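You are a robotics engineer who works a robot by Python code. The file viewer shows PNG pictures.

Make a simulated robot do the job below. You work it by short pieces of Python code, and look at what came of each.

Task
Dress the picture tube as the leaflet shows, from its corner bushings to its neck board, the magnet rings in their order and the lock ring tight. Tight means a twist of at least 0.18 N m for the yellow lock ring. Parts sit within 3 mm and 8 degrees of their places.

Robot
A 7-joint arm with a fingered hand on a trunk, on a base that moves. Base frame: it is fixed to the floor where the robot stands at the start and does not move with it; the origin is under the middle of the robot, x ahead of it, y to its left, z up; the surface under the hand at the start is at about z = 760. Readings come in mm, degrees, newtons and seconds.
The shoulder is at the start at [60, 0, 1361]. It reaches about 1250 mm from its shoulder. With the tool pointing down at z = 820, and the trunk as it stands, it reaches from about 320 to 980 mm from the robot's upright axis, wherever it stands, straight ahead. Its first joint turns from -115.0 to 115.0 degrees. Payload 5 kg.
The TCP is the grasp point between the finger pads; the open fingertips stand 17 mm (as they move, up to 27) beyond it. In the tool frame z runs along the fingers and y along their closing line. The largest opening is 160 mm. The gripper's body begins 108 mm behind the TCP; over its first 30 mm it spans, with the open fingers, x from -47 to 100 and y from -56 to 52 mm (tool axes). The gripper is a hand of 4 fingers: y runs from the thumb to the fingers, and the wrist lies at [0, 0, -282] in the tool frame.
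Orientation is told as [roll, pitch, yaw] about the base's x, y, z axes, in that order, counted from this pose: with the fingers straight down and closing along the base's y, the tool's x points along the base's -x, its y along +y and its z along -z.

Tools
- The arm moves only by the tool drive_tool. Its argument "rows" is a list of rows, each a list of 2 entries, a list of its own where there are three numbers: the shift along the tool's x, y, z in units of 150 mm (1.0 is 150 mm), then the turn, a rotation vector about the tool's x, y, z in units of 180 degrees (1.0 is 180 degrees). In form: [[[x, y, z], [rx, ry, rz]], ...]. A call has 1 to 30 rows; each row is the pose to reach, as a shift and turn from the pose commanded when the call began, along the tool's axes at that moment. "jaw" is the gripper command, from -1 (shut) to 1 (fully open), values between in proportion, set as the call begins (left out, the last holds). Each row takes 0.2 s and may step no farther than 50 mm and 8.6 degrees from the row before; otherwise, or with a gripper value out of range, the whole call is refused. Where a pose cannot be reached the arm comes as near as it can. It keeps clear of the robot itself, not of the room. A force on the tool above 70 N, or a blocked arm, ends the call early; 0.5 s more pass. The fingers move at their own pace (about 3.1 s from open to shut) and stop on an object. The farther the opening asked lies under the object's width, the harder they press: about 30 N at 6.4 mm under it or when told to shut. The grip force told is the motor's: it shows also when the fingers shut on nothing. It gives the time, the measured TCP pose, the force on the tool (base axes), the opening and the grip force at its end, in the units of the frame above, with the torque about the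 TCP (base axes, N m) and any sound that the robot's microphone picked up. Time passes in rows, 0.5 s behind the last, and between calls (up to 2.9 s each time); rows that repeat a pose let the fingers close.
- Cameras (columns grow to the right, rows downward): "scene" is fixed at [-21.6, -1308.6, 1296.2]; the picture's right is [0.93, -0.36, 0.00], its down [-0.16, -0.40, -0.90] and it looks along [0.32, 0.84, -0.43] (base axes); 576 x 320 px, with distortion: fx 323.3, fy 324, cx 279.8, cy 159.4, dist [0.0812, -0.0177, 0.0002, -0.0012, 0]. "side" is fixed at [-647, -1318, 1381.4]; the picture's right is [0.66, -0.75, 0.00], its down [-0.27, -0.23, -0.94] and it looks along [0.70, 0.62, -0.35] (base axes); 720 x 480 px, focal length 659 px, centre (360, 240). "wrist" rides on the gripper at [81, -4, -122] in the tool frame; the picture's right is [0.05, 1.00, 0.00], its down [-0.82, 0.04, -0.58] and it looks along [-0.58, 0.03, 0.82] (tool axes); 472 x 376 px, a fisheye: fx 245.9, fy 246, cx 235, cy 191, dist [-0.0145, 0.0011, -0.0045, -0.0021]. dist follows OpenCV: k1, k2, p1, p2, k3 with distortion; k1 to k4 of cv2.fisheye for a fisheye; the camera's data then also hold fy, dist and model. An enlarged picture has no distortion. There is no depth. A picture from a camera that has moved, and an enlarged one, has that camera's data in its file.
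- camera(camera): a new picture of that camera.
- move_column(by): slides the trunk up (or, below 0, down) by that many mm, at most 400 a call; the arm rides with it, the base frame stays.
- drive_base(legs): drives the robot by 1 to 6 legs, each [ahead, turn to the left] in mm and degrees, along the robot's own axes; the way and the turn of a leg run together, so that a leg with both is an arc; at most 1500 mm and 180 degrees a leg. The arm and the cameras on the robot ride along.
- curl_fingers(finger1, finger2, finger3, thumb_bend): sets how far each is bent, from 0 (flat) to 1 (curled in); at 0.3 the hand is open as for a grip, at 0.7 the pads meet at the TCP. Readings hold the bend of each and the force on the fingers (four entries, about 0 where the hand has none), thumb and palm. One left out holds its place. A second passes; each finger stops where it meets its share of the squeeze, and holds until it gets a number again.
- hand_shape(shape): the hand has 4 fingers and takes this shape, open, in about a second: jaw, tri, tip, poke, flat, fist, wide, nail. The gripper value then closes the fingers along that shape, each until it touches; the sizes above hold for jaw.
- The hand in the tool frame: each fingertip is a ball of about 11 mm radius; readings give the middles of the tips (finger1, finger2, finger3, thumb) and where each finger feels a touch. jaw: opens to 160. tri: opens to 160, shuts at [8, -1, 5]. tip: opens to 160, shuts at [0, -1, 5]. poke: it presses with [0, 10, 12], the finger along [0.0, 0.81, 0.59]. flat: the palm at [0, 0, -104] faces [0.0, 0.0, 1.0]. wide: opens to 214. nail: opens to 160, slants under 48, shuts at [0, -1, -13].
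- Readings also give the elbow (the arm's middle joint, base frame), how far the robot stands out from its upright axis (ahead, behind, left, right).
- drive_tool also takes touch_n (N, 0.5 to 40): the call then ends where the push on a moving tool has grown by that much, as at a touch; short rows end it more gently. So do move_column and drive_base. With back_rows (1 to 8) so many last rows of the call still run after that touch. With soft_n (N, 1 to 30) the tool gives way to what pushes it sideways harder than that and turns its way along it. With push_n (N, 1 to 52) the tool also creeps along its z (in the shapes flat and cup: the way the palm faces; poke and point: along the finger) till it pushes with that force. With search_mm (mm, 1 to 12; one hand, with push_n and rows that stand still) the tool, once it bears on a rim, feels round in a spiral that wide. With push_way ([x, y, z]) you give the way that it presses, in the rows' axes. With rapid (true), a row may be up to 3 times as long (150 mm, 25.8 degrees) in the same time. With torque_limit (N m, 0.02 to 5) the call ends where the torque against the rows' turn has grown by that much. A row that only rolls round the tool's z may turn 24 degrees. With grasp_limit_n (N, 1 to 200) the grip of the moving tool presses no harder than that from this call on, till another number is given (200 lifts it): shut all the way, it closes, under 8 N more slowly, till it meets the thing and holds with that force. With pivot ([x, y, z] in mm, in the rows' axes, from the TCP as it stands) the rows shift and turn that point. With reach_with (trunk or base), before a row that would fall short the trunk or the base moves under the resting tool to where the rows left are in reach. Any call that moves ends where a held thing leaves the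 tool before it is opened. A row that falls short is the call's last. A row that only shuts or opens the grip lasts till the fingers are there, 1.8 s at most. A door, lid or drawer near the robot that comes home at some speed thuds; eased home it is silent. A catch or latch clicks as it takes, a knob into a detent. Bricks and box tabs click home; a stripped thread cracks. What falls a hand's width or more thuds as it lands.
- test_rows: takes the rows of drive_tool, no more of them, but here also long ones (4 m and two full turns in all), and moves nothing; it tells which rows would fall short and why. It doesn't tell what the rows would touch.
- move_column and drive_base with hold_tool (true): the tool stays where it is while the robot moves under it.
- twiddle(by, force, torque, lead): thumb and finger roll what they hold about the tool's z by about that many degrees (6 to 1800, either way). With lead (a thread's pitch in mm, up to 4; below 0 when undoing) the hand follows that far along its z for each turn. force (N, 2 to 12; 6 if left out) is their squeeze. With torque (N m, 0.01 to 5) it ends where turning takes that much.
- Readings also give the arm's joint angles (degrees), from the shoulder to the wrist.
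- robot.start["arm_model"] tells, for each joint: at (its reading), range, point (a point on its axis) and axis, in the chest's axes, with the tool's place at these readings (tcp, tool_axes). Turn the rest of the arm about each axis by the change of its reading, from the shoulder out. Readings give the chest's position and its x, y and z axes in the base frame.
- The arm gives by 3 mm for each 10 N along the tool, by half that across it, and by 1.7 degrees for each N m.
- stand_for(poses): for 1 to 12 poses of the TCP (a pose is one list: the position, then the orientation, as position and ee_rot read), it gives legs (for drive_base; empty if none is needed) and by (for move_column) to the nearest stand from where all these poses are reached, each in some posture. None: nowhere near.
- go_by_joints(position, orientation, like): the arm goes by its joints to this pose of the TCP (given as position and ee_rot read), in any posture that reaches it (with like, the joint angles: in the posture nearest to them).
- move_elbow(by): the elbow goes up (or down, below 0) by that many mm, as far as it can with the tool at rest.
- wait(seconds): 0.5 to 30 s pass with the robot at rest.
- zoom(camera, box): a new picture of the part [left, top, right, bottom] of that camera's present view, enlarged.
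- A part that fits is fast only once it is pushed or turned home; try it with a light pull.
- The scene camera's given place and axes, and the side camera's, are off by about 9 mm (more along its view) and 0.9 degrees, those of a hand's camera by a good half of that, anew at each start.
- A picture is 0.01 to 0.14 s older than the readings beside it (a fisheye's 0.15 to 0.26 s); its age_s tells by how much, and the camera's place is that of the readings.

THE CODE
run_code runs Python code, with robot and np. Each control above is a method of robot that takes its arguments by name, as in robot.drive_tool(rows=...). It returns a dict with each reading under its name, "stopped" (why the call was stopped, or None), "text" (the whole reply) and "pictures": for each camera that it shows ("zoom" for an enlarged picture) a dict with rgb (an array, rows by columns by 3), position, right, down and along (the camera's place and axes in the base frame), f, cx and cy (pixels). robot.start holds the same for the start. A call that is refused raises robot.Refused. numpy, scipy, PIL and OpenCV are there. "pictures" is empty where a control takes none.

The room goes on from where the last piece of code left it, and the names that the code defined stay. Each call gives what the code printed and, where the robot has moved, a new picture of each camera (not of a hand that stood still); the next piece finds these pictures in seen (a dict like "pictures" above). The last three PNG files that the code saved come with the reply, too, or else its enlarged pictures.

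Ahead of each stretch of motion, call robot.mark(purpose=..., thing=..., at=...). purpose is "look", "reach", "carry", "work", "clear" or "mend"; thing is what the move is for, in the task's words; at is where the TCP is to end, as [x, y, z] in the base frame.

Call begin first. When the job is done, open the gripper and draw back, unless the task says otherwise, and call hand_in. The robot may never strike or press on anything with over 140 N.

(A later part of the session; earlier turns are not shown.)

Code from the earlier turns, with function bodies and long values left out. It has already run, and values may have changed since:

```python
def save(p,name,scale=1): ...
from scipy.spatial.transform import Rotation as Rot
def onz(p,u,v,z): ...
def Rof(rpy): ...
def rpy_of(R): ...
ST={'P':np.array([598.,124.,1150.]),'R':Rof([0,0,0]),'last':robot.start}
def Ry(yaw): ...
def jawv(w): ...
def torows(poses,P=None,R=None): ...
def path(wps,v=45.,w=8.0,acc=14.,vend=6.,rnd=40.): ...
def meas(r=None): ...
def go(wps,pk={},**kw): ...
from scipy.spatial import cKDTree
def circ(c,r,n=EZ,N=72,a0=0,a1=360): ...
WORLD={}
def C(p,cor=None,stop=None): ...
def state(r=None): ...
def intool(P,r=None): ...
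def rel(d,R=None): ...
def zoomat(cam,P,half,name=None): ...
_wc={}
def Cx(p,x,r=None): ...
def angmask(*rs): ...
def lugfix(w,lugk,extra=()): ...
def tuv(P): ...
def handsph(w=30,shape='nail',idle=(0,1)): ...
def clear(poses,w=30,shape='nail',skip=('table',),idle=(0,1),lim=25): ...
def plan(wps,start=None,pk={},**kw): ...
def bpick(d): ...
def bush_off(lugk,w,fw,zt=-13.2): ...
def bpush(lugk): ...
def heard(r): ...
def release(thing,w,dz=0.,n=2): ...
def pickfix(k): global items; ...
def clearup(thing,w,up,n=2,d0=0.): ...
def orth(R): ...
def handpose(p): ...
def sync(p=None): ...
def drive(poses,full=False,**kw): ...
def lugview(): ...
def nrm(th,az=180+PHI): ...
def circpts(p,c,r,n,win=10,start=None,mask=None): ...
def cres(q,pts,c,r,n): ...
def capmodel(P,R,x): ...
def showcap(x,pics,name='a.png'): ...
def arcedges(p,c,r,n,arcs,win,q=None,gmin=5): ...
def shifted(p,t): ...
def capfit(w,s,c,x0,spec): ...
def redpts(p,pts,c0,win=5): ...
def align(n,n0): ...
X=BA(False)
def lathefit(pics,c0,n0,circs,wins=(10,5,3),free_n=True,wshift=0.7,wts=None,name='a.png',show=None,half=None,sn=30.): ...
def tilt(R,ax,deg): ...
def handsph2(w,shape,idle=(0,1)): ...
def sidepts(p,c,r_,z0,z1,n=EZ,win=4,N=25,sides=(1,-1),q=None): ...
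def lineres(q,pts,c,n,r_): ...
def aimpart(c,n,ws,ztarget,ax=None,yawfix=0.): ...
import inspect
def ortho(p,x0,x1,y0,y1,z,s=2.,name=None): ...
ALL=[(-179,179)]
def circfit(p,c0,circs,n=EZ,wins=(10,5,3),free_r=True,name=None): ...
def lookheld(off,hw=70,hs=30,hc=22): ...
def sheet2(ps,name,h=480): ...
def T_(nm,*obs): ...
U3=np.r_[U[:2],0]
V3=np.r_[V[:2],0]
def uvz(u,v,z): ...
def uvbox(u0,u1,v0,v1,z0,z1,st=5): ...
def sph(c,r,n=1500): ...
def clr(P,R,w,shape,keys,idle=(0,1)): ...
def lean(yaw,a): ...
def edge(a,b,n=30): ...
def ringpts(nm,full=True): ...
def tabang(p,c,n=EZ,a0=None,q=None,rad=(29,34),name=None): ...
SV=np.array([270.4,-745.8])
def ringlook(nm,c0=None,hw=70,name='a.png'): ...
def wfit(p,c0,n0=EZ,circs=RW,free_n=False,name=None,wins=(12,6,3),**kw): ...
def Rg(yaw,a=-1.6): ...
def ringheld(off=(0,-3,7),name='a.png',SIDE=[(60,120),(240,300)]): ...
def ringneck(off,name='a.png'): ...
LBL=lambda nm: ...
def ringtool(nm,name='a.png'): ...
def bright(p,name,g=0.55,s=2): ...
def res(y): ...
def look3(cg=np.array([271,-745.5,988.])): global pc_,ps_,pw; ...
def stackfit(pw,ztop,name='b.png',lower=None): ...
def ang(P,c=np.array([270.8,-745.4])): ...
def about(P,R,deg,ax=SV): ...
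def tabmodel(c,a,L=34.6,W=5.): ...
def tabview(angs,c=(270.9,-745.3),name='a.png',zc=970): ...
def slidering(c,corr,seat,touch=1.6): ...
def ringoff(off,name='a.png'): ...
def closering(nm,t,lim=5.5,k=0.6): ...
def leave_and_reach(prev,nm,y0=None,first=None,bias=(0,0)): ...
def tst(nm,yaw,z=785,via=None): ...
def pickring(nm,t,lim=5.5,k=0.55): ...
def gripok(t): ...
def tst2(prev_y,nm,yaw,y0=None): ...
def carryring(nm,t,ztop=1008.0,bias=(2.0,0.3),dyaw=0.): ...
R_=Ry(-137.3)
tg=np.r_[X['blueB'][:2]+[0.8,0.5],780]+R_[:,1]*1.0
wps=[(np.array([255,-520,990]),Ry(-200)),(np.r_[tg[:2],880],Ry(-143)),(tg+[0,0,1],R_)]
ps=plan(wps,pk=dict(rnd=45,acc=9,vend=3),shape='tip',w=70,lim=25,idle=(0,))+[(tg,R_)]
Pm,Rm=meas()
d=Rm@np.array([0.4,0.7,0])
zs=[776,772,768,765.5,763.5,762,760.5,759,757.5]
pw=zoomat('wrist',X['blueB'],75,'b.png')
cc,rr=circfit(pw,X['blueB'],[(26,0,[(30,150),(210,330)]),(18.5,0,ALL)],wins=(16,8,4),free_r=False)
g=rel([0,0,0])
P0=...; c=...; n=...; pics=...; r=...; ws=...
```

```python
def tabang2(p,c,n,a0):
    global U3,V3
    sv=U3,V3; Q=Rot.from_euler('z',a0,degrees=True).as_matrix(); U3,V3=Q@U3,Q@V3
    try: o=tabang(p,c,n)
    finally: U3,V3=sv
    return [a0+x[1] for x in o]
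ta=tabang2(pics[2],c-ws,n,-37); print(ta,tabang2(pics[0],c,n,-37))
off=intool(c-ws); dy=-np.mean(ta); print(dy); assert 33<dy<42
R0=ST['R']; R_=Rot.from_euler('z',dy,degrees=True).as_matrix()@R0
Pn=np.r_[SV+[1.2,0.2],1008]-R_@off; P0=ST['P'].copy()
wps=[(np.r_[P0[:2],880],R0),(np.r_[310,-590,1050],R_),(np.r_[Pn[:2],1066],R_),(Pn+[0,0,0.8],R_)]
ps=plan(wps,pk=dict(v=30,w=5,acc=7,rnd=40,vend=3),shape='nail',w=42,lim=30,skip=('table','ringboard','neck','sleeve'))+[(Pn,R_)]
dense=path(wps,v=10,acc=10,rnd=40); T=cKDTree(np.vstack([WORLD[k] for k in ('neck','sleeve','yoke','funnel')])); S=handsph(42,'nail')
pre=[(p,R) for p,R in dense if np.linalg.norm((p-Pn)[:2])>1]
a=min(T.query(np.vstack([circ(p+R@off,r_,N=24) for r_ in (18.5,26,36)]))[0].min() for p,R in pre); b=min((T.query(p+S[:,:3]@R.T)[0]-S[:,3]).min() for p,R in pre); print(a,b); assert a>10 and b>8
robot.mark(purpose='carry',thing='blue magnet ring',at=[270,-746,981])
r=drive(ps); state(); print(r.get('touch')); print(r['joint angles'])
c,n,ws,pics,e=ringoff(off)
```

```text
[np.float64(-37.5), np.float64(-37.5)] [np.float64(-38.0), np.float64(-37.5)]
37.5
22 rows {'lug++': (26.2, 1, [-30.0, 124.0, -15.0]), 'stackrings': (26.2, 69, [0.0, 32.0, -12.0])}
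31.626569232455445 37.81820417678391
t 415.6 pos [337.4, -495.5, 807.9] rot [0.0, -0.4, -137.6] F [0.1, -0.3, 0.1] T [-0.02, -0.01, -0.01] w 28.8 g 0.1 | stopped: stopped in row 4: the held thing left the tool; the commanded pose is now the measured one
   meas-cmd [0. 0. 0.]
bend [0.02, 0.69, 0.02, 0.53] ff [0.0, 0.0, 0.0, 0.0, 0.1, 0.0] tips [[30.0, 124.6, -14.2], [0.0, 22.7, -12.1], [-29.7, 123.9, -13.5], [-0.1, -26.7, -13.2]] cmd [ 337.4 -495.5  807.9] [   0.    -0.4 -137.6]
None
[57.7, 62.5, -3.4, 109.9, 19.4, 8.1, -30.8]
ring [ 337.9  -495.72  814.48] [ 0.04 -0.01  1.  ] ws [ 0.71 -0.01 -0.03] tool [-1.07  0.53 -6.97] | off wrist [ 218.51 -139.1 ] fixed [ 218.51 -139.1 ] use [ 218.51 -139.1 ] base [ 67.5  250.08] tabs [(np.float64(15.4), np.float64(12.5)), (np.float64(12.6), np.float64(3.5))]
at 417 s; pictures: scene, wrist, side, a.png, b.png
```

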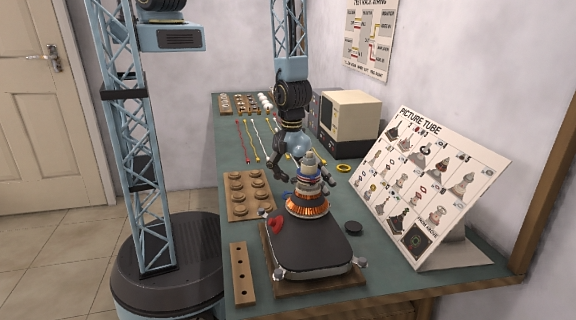

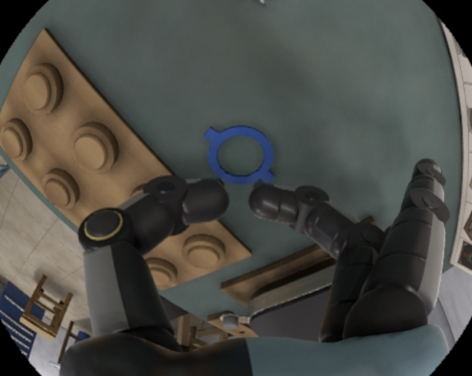

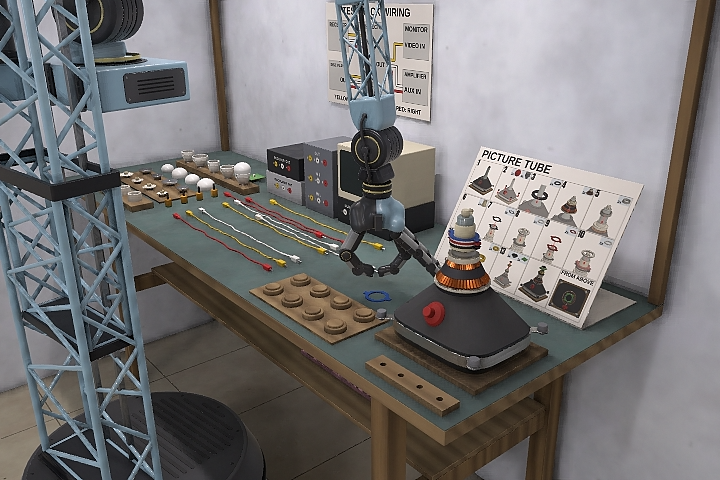

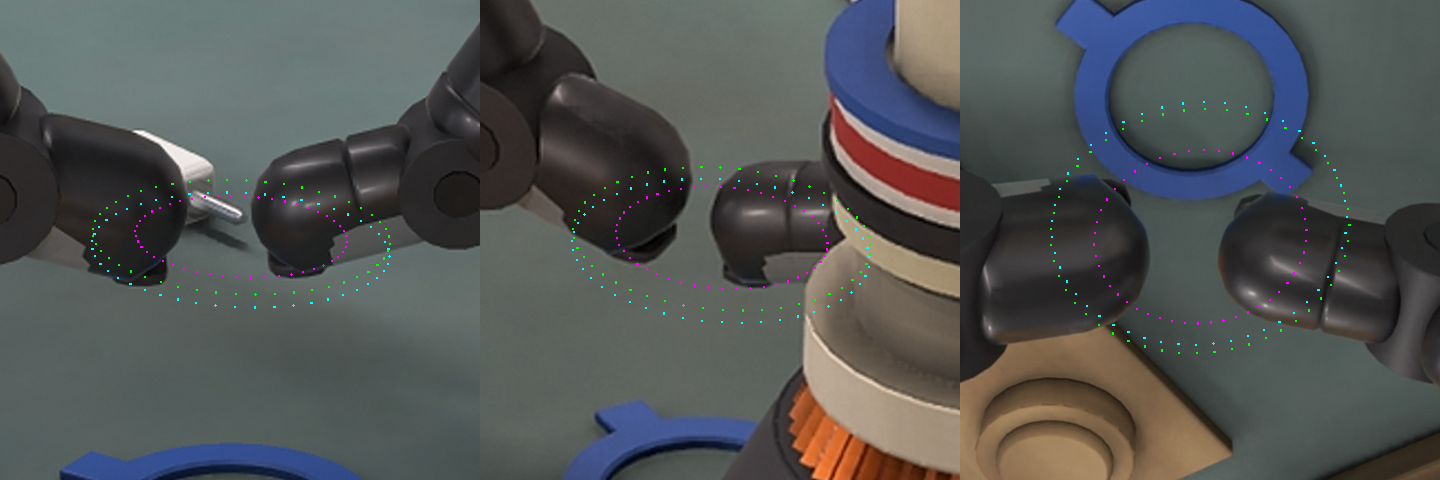

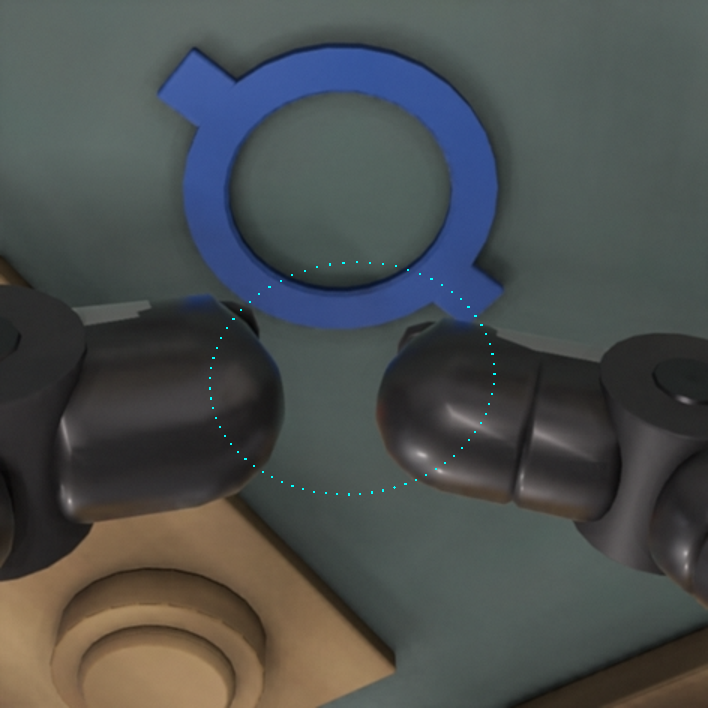

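```python
_wc['t']=None; sync(); pw=zoomat('wrist',[337,-497,763],60); ps_=zoomat('side',[337,-497,763],20)
c0=onz(C(seen['wrist']),240,154,762.9); print(c0)
cc,rr=circfit(pw,c0,[(26,0,[(180,360)]),(18.5,0,ALL)],wins=(16,8,4),free_r=False); c,_=wfit(pw,cc,wins=(8,4,2),name='a.png',half=40); print(cc,c,intool(c),tabang(pw,c))
c2,rr=circfit(ps_,cc,[(18.55,0,ALL),(26.05,0,[(200,340)])],free_r=False); print(c2,tabang(ps_,c2))
ta=np.mean([x[1] for x in tabang(pw,c)]); dV=np.cos(np.radians(ta))*V3-np.sin(np.radians(ta))*U3
for s in (-1,1):
    yaw=np.degrees(np.arctan2(dV[1],dV[0]))-180; Pp=np.r_[(c2+s*dV*33)[:2],760]
    print(s,yaw,Pp,{k:v for k,v in clr(Pp,Ry(yaw),22,'nail',[k for k in WORLD if k!='table']).items() if v<30})
```

```text
[ 338.34 -492.27  762.9 ]
[ 337.12 -494.47  762.9 ] [ 336.75 -494.88  762.22] [-0.84 -0.02 45.54] [(np.float64(59.2), np.float64(15.5)), (np.float64(52.0), np.float64(14.5))]
[ 334.94 -495.95  762.9 ] [(np.float64(61.6), np.float64(14.5)), (np.float64(35.9), np.float64(15.0))]
-1 -84.4 [ 338.16 -528.79  760.  ] {'funnel': -10.0, 'plate': -9.6, 'ringboard': -5.0, 'r_whiteB': 0.4}
1 -84.4 [ 331.72 -463.1   760.  ] {'ringboard': -10.1, 'r_redB': 1.4, 'r_blueB': 29.0, 'r_whiteB': -10.4}
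at 417 s; pictures: a.png
```

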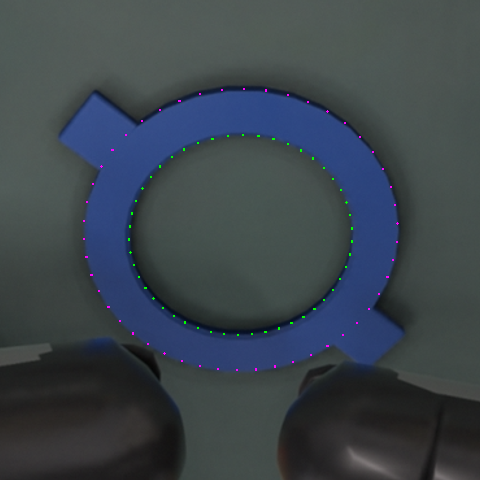

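```python
print(Ry(-84.4).round(2), yaw, type(yaw))
S=handsph(22,'nail'); Pp=np.r_[(c2-dV*33)[:2],760]; Q=Pp+S[:,:3]@Ry(-84.4).T
for k_ in ('funnel','plate','ringboard','r_whiteB'):
    d,j=cKDTree(WORLD[k_]).query(Q); i=np.argmin(d-S[:,3]); print(k_,(d-S[:,3])[i].round(1),S[i],Q[i],WORLD[k_][j[i]])
```

```text
[[ 0.75 -0.67  0.  ]
 [-0.67 -0.75  0.  ]
 [ 0.    0.   -1.  ]] -84.4 <class 'numpy.float64'>
funnel -10.0 [ 30.   117.67 -21.67  11.  ] [ 282.29 -636.6   781.67] [ 283.08 -636.04  782.  ]
plate -9.6 [ 30. 124. -15.  11.] [ 278.07 -641.33  775.  ] [ 277.86 -640.4   774.  ]
ringboard -5.0 [-35.   86.  -23.   11.5] [ 254.82 -569.72  783.  ] [ 251.55 -564.48  781.  ]
r_whiteB 0.4 [-35.   86.  -23.   11.5] [ 254.82 -569.72  783.  ] [ 249.4  -560.99  777.  ]
at 417 s; pictures: none, as the robot has not moved
```

```python
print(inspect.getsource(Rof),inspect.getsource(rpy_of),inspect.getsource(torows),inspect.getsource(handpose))
R0=np.diag([-1.,1.,-1.])
print(Ry(-84.4).round(2))
r=robot.wait(seconds=0.5); ST['last']=r; print(r['position'],r['ee_rot'],r['grip_width'],r['fingertips'])
ST['R']=Rof([0,-0.4,-137.6]); print(ST['P'])
import types
names=set()
for k_,f in list(globals().items()):
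    if isinstance(f,types.FunctionType):
        def walk(co):
            names.update(n_ for n_ in co.co_names if n_ in globals() and not callable(globals()[n_]) and not isinstance(globals()[n_],types.ModuleType))
            for c_ in co.co_consts:
                if hasattr(c_,'co_names'): walk(c_)
        walk(f.__code__)
print(sorted(names))
```

```text
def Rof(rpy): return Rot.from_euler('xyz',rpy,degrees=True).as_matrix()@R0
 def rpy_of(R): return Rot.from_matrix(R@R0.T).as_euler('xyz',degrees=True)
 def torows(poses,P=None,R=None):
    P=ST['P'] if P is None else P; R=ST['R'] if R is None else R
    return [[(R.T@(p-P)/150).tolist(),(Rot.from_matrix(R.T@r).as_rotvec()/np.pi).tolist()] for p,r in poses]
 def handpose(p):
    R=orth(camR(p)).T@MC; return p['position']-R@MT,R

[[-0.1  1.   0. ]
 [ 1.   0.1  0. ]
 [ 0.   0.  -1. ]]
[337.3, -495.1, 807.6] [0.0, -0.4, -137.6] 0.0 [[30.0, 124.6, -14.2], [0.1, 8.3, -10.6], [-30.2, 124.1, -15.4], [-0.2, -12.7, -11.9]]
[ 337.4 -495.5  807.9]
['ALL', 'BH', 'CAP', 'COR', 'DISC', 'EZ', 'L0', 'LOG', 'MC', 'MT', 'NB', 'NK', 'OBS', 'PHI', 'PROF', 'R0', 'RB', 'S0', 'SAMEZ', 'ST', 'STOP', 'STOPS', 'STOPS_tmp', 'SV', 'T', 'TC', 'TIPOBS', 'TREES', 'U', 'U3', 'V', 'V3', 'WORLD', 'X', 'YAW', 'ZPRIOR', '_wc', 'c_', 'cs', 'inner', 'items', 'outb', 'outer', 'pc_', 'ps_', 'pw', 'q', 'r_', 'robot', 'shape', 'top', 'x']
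at 417 s; pictures: scene, wrist, side
```

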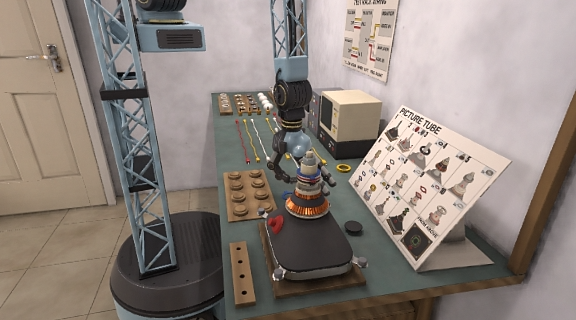

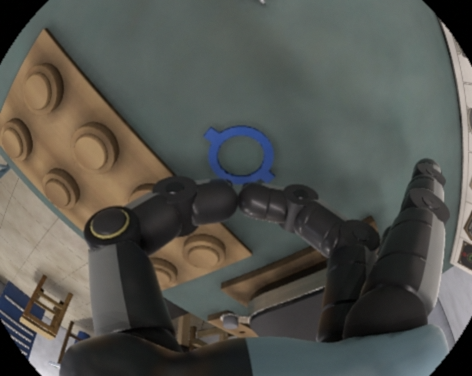

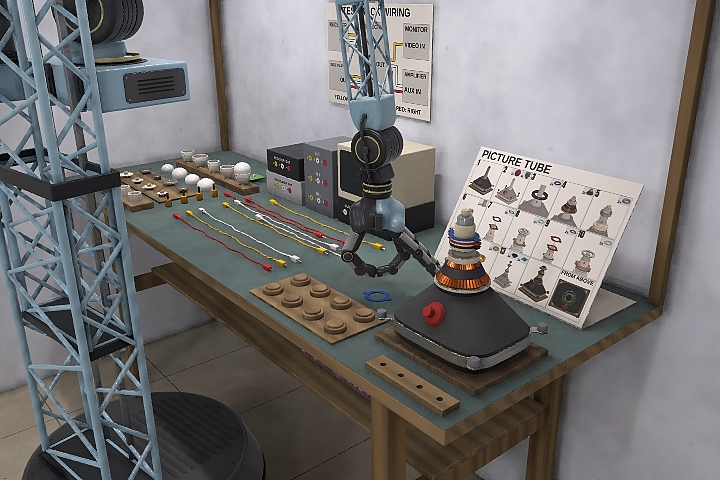

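```python
_RZ=np.diag([-1.,1.,-1.])
def Rof(rpy): return Rot.from_euler('xyz',rpy,degrees=True).as_matrix()@_RZ
def rpy_of(R): return Rot.from_matrix(R@_RZ.T).as_euler('xyz',degrees=True)
_wc['t']=None; sync(); pw=zoomat('wrist',[337,-495,763],60)
cc,rr=circfit(pw,[337,-494.5,762.9],[(26,0,[(180,360)]),(18.5,0,ALL)],wins=(10,6,3),free_r=False); c,_=wfit(pw,cc,wins=(6,4,2)); print(cc,c,intool(c),tabang(pw,c))
X['blueB']=np.r_[(c[:2]+c2[:2])/2,762.9]
for s in (-1,1):
    Pp=np.r_[(X['blueB']+s*dV*33)[:2],760]
    print(s,yaw,Pp,{k:v for k,v in clr(Pp,Ry(yaw),20,'nail',[k for k in WORLD if k!='table']).items() if v<30})
```

```text
[ 337.2  -494.66  762.9 ] [ 336.82 -495.07  762.07] [-0.92  0.18 45.68] [(np.float64(61.5), np.float64(15.5)), (np.float64(52.0), np.float64(15.0))]
-1 -84.4 [ 339.1  -528.35  760.  ] {'ringboard': 15.1, 'r_whiteB': 20.3}
1 -84.4 [ 332.66 -462.67  760.  ] {'ringboard': -0.7, 'plug': -7.0, 'r_redB': 3.7}
at 417 s; pictures: 931_zoom.png
```

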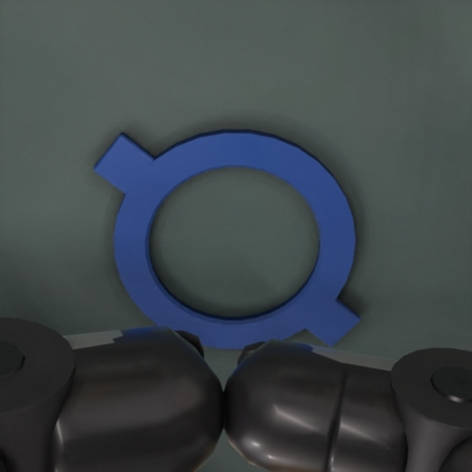

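```python
R_=Ry(-84.4); tg=np.r_[(X['blueB']-dV*33)[:2]+[1.0,0.6],770]+R_[:,1]*1.0
robot.mark(purpose='mend',thing='blue magnet ring',at=[*tg[:2].round().tolist(),760])
wps=[(np.r_[tg[:2],785],Ry(-90)),(tg+[0,0,0.8],R_)]
ps=plan(wps,pk=dict(rnd=20,acc=16,vend=4),shape='nail',w=14,lim=25,idle=(0,))+[(tg,R_)]
r=drive(ps,jaw=jawv(14)); state()
def flatlook(name='a.png'):
    sync(); pw=zoomat('wrist',X['blueB']-dV*12,65)
    cc,rr=circfit(pw,X['blueB'],[(26,0,[(180,360)]),(18.5,0,ALL)],wins=(16,8,4),free_r=False); c,_=wfit(pw,cc,circs=[(0,26.05,0,[(170,370)]),(0,18.55,0,ALL)],wins=(6,4,2)); save(pw,name)
    print(c,'ring in tool',intool(c),tabang(pw,c)); return c,intool(c)
c,t=flatlook(); p=zoomat('side',X['blueB']-dV*20+[0,0,6],20,'b.png')
```

```text
10 rows {}
t 419.5 pos [340.3, -526.0, 771.1] rot [-0.1, 0.2, -84.8] F [0.4, 0.4, 0.5] T [-0.03, -0.03, 0.0] w 13.5 g 0.0 | stopped: None
   meas-cmd [-0.8   1.66  1.1 ]
bend [0.01, 0.72, 0.03, 0.57] ff [0.1, 0.0, 0.1, 0.1, 0.1, 0.0] tips [[30.4, 124.5, -15.6], [0.1, 17.9, -11.8], [-30.0, 121.4, -12.5], [-0.2, -20.2, -13.6]] cmd [ 341.1  -527.66  770.  ] [  0.    0.  -84.4]
[ 334.33 -494.62  761.7 ] ring in tool [32.75 -1.97  9.67] [(np.float64(1.2), np.float64(-17.0)), (np.float64(37.4), np.float64(15.0))]
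at 420 s; pictures: scene, wrist, side, a.png, b.png
```

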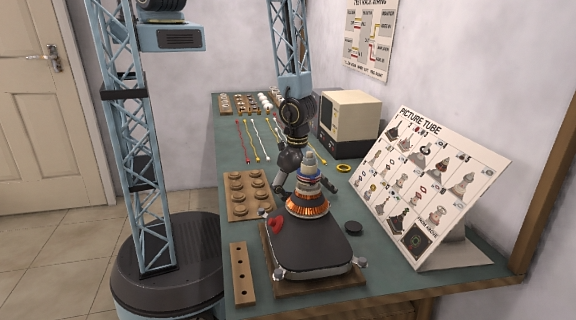

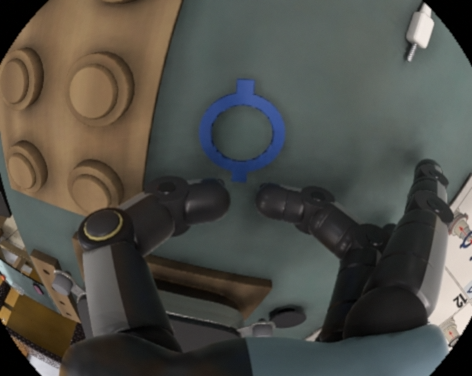

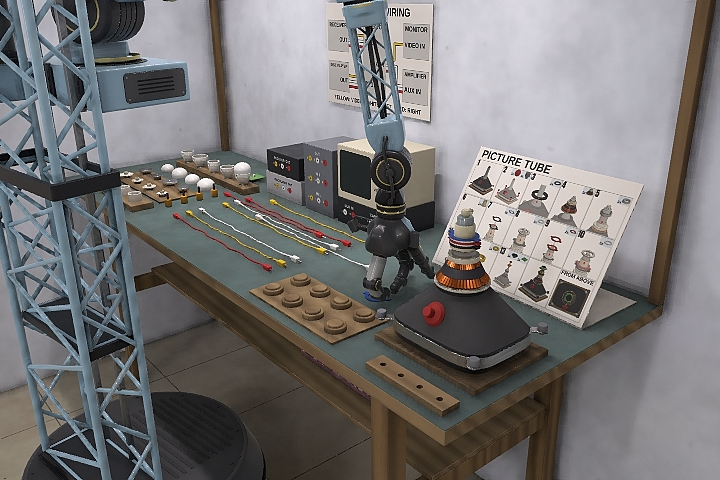

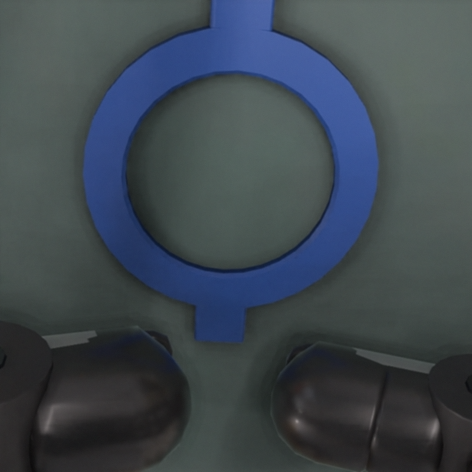

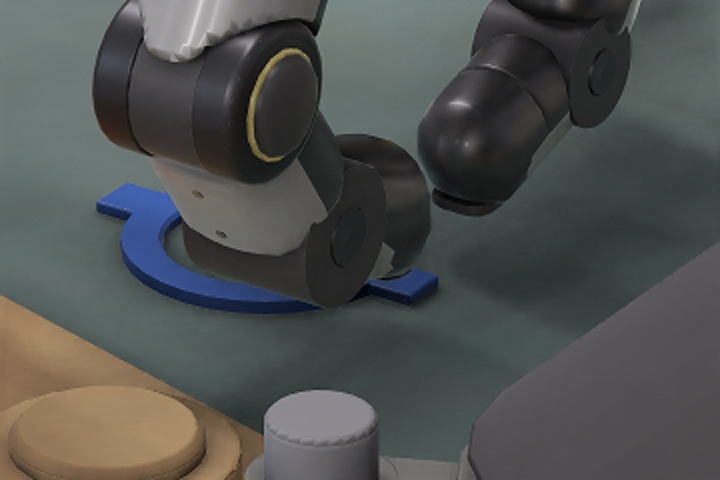

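```python
Pm,Rm=meas(); d=Rm@np.array([0.7,-0.5,0]); P0=ST['P']+np.r_[d[:2],0]
zs=[767,764,762,760.5,759,757.5,756]
r=drive([(np.r_[P0[:2],z],ST['R']) for z in zs],touch_n=3); state(); print(r.get('touch'))
c,t=flatlook()
if r['stopped'] and 30.5<t[0]<33.5 and -4<t[2]<-1.8:
    g=rel([0,0,-0.8]); r=drive([g]*4,jaw=-1,grasp_limit_n=6,push_n=4); state(); print(r.get('touch'))
    P0=ST['P'].copy(); r=drive([(P0+[0,0,z],ST['R']) for z in (3,9,16,21)]); state(); print(r.get('touch'))
    sync(); Pm,Rm=meas(); cg=Pm+Rm@np.array([22,-1,-3]); save(zoomat('wrist',cg,65),'a.png'); save(zoomat('side',cg,18),'b.png'); save(zoomat('scene',cg,16),'c.png')
```

```text
t 421.3 pos [338.4, -524.1, 760.6] rot [-0.1, 0.1, -84.2] F [-0.5, -0.7, 2.0] T [-0.02, 0.03, -0.02] w 14.1 g 0.0 | stopped: stopped in row 6: the force on the tool changed by as much as was asked; the commanded pose now lies on the row's line, as far along as the tool got
   meas-cmd [-2.14  2.91  0.  ]
bend [0.01, 0.72, 0.03, 0.57] ff [0.0, 0.0, 0.0, 0.0, 1.9, 0.1] tips [[30.4, 124.5, -15.6], [0.1, 17.9, -11.8], [-30.0, 121.4, -12.5], [0.0, -18.8, -14.4]] cmd [ 340.54 -527.01  760.6 ] [  0.    0.  -84.4]
[None, None, None, [6.7, -9.8, -2.8]]
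[ 335.3  -495.07  761.2 ] ring in tool [30.01 -0.23 -1.78] [(np.float64(9.8), np.float64(-24.0)), (np.float64(45.9), np.float64(15.5))]
at 421 s; pictures: scene, wrist, side, a.png
```

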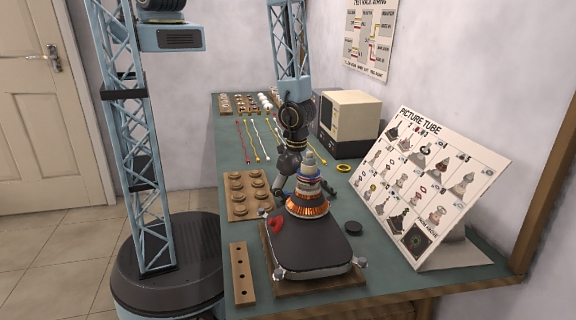

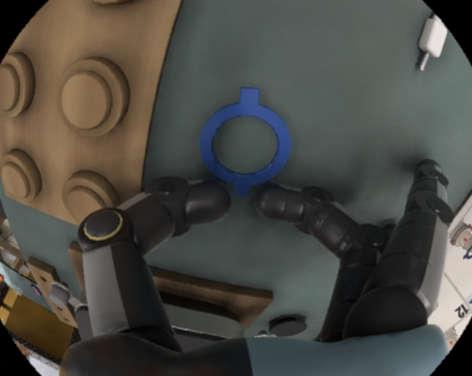

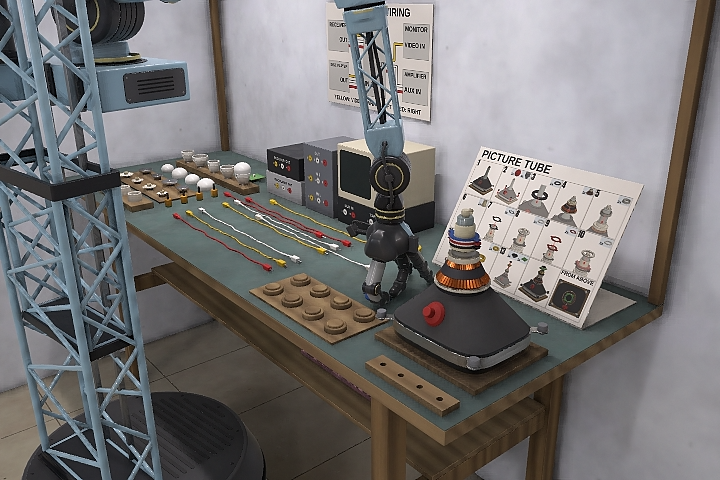

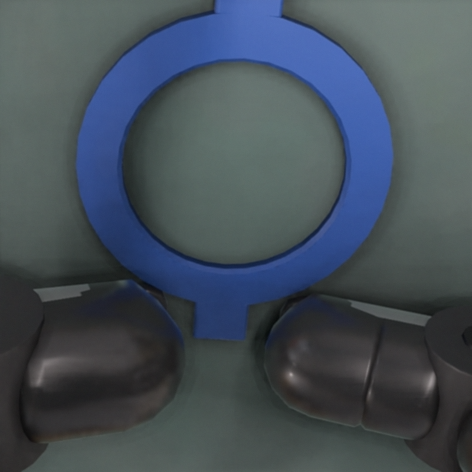

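```python
Pm,Rm=meas(); d=Rm@np.array([-2.2,0.4,0]); P0=ST['P']+np.r_[d[:2],0]; z0=ST['P'][2]
r=drive([(ST['P']+[0,0,2],ST['R']),(P0+[0,0,2],ST['R'])])
r=drive([(np.r_[P0[:2],z0+z],ST['R']) for z in (0.5,-1,-2.3,-3.6,-5)],touch_n=3); state(); print(r.get('touch'))
c,t=flatlook(); p=zoomat('side',X['blueB']-dV*20+[0,0,6],20,'b.png')
```

```text
t 422.1 pos [340.2, -528.3, 762.8] rot [-0.1, 0.1, -84.2] F [0.0, 0.2, 1.1] T [-0.06, 0.05, 0.0] w 14.2 g 0.1 | stopped: None
   meas-cmd [-0.95  0.85  0.2 ]
t 423.7 pos [340.5, -526.2, 759.2] rot [-0.1, 0.1, -84.2] F [1.2, 0.3, 1.5] T [-0.01, 0.02, 0.01] w 14.6 g 0.0 | stopped: stopped in row 5: the force on the tool changed by as much as was asked; the commanded pose now lies on the row's line, as far along as the tool got
   meas-cmd [-0.65  2.95  0.  ]
bend [0.01, 0.71, 0.03, 0.57] ff [0.0, 0.1, 0.0, 0.0, 1.1, 0.0] tips [[30.4, 124.5, -15.6], [0.1, 17.9, -11.8], [-30.0, 121.4, -12.5], [-0.3, -20.0, -14.2]] cmd [ 341.15 -529.15  759.2 ] [  0.    0.  -84.4]
[None, None, None, [0.3, -20.0, -1.4]]
[ 334.6  -495.58  762.21] ring in tool [32.41 -1.07 -3.25] [(np.float64(7.6), np.float64(-23.5)), (np.float64(36.6), np.float64(15.0))]
at 424 s; pictures: scene, wrist, side, a.png, b.png
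```

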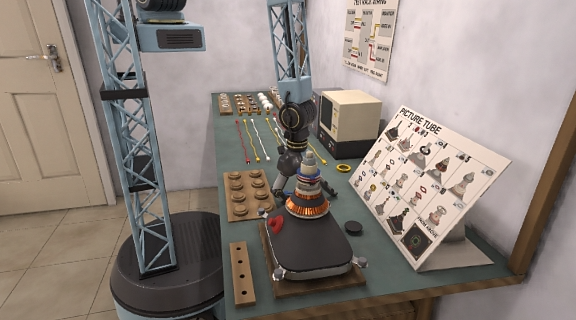

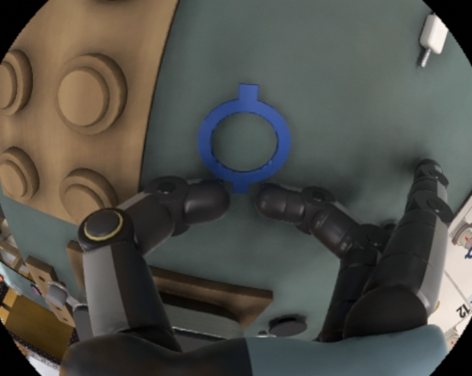

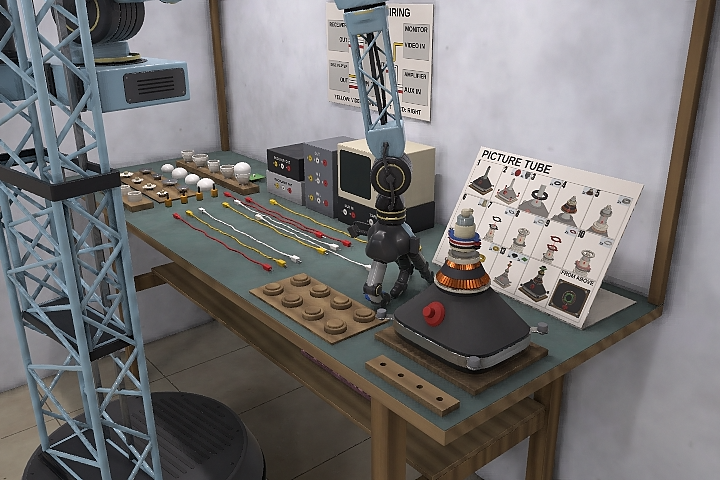

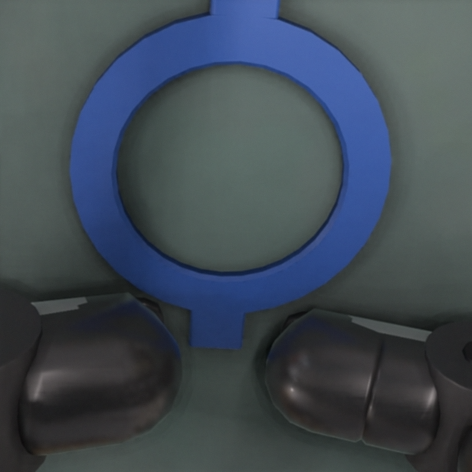

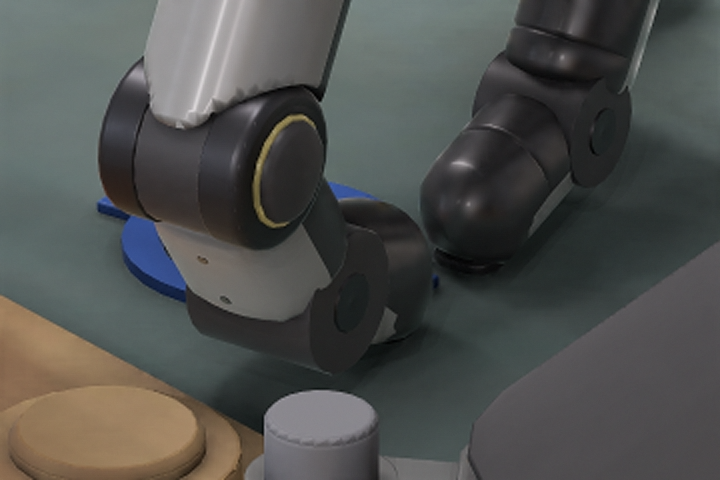

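```python
g=rel([0,0,-0.8]); r=drive([g]*4,jaw=-1,grasp_limit_n=6,push_n=4); state(); print(r.get('touch'))
Pz=ST['P'].copy(); r=drive([(Pz+[0,0,z],ST['R']) for z in (3,9,16,21)]); state(); print(r.get('touch'))
def tablook():
    sync(); Pm,Rm=meas(); cg=Pm+Rm@np.array([22,-1,-3]); pics=[zoomat('side',cg,18),zoomat('scene',cg,16),zoomat('wrist',cg,70)]
    for p,nm in zip(pics,'bca'): save(p,nm+'.png')
    return pics
pics=tablook()
```

```text
t 425.4 pos [341.0, -526.4, 760.8] rot [1.1, 0.0, -84.2] F [3.4, 0.9, 6.5] T [0.05, -0.7, 0.05] w 2.3 g 5.8 | stopped: None
['mean force: [1.6, 0.25, 5.14]']
   meas-cmd [-0.15  2.75  2.73]
bend [0.1, 0.74, 0.09, 0.86] ff [3.2, 4.7, 3.4, 0.0, 4.7, 0.1] tips [[29.6, 115.4, -7.5], [0.3, 9.9, -12.2], [-30.0, 115.9, -6.8], [0.2, -15.0, -14.2]] cmd [ 341.15 -529.15  758.07] [  0.    0.  -84.4]
[[29.6, 115.3, 2.4], [1.5, 4.0, -1.9], [-29.6, 113.9, 2.0], [3.0, -5.7, -2.7]]
t 426.7 pos [339.9, -525.3, 777.3] rot [0.0, 0.2, -84.2] F [0.0, 0.4, -0.2] T [-0.01, -0.01, 0.0] w 2.6 g 5.4 | stopped: None
   meas-cmd [-1.25  3.85 -1.77]
bend [0.26, 0.74, 0.15, 0.86] ff [0.0, 4.7, 0.1, 0.0, 4.6, 0.1] tips [[29.6, 95.9, 4.2], [0.3, 9.9, -12.2], [-29.8, 108.2, -1.8], [0.2, -15.0, -14.2]] cmd [ 341.15 -529.15  779.07] [  0.    0.  -84.4]
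[None, [2.5, 3.6, -3.0], None, [3.7, -6.0, -2.2]]
at 427 s; pictures: scene, wrist, side, b.png, c.png, a.png
```

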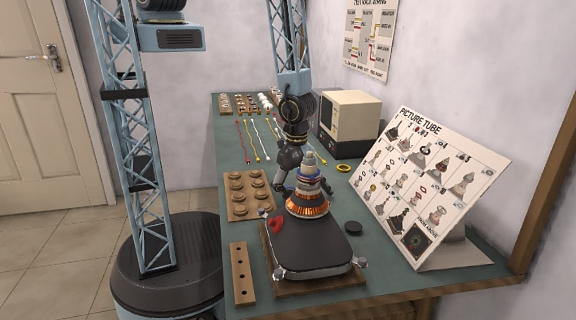

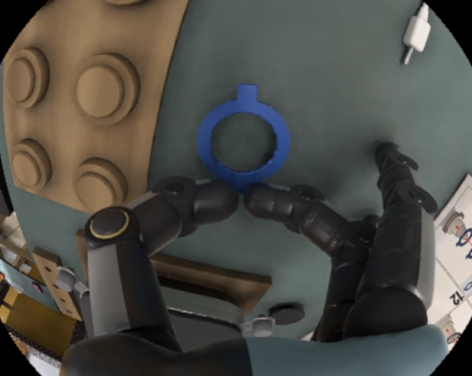

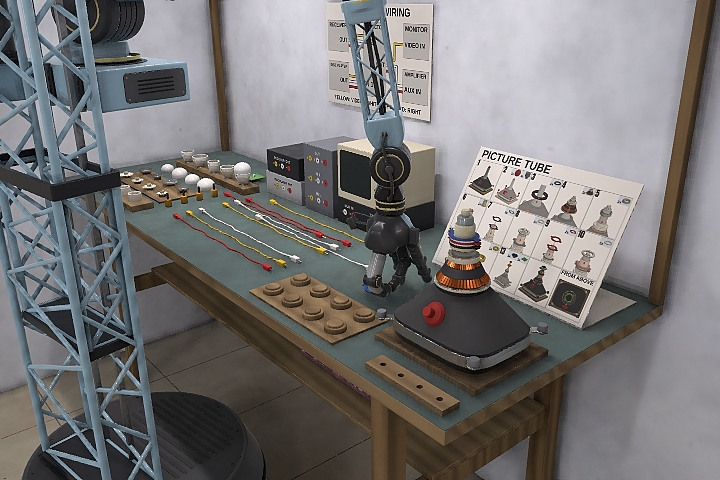

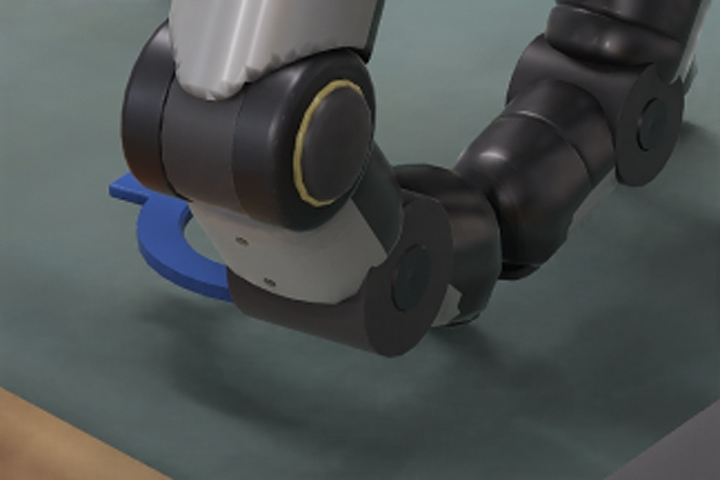

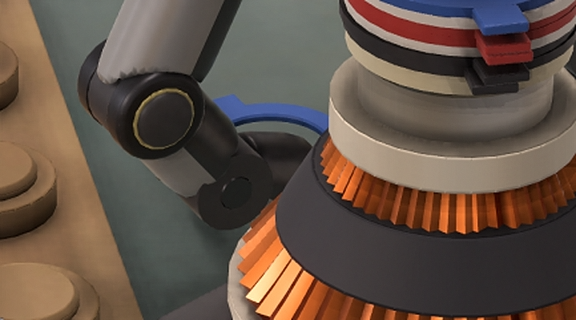

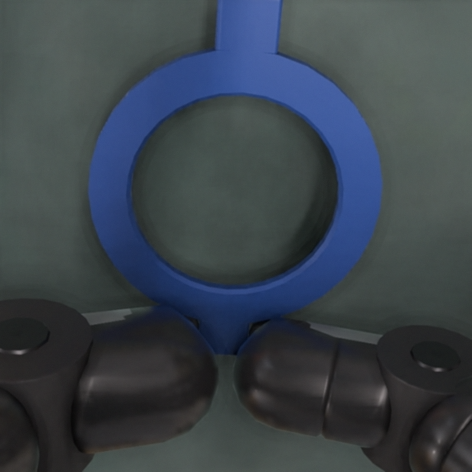

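```python
def tabfit(pw):
    Pm,Rm=meas(); c0=Pm+Rm@np.array([32.4,-1,-3.2])
    c,n=wfit(pw,c0,-Rm[:,2],circs=[(0,26.05,0,[(150,240),(300,390)]),(0,18.55,0,ALL)],free_n=True,wins=(10,5,3,2)); print('ring in tool',intool(c),'n',(Rm.T@n).round(3)); return c,n
tabfit(pics[2]); old=pics
r=robot.wait(seconds=6); ST['last']=r; state(); print(r.get('touch'),r['stopped'])
pics=tablook(); tabfit(pics[2])
```

```text
ring in tool [32.42 -1.61 -2.92] n [ 0.04 -0.05 -1.  ]
bend [0.27, 0.74, 0.15, 0.86] ff [0.0, 4.7, 0.1, 0.0, 4.7, 0.1] tips [[29.7, 94.1, 5.3], [0.3, 9.9, -12.2], [-29.8, 108.2, -1.8], [0.2, -15.0, -14.2]] cmd [ 341.15 -529.15  779.07] [  0.    0.  -84.4]
[None, [2.3, 4.2, -1.0], None, [3.2, -5.8, -1.9]] None
ring in tool [32.42 -1.6  -2.91] n [ 0.04 -0.05 -1.  ]
at 433 s; pictures: scene, wrist, side, b.png, c.png, a.png
```

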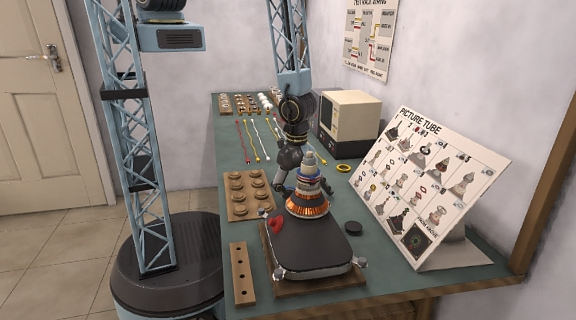

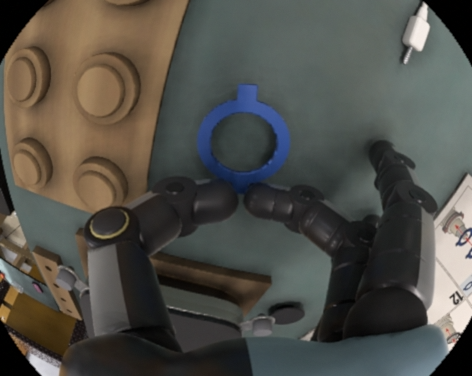

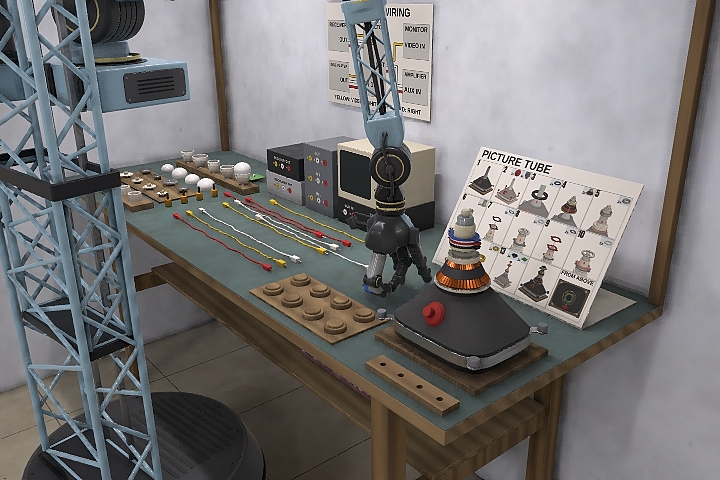

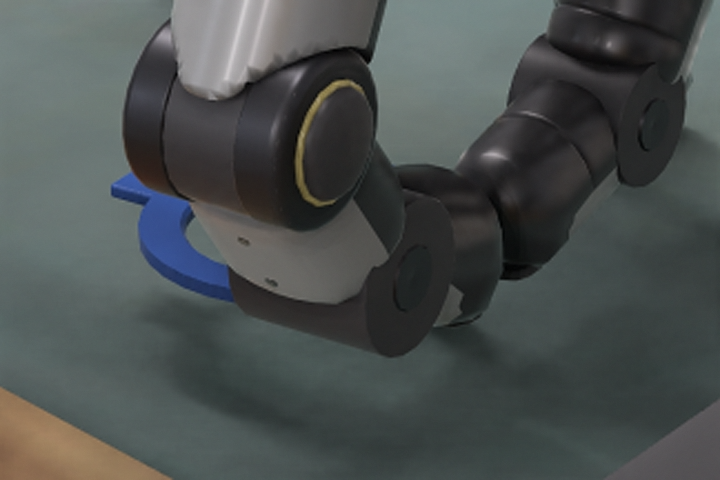

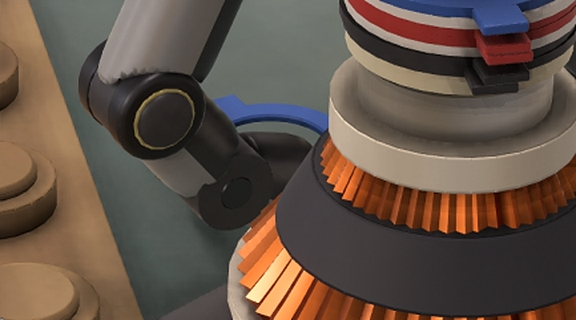

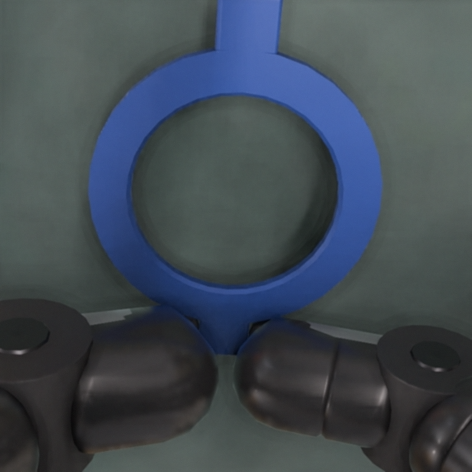

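```python
robot.mark(purpose='carry',thing='blue magnet ring',at=[265,-778,981])
R_=Ry(-99.6); Pz=ST['P'].copy()
r=go([(Pz+[-2,-12,50],R_)],pk=dict(v=12,w=3,acc=4,vend=3)); state(); print(r.get('touch'))
pics=tablook(); c,n=tabfit(pics[2]); print(tabang(pics[2],c,n))
```

```text
t 434.7 pos [338.1, -538.8, 827.7] rot [0.0, -0.2, -99.5] F [0.8, 0.0, 0.3] T [0.0, 0.01, -0.01] w 2.6 g 5.8 | stopped: None
   meas-cmd [-1.05  2.35 -1.37]
bend [0.27, 0.74, 0.15, 0.86] ff [0.0, 4.7, 0.1, 0.0, 4.6, 0.0] tips [[29.7, 94.1, 5.3], [0.3, 9.9, -12.2], [-29.8, 108.2, -1.8], [0.2, -15.0, -14.2]] cmd [ 339.15 -541.15  829.07] [  0.    0.  -99.6]
[None, [1.9, 3.6, -1.5], None, [4.3, -5.7, -2.4]]
ring in tool [32.36 -1.54 -2.5 ] n [-0.04 -0.03 -1.  ]
[(np.float64(44.1), np.float64(0.0)), (np.float64(15.2), np.float64(23.0))]
at 435 s; pictures: scene, wrist, side, b.png, c.png, a.png
```

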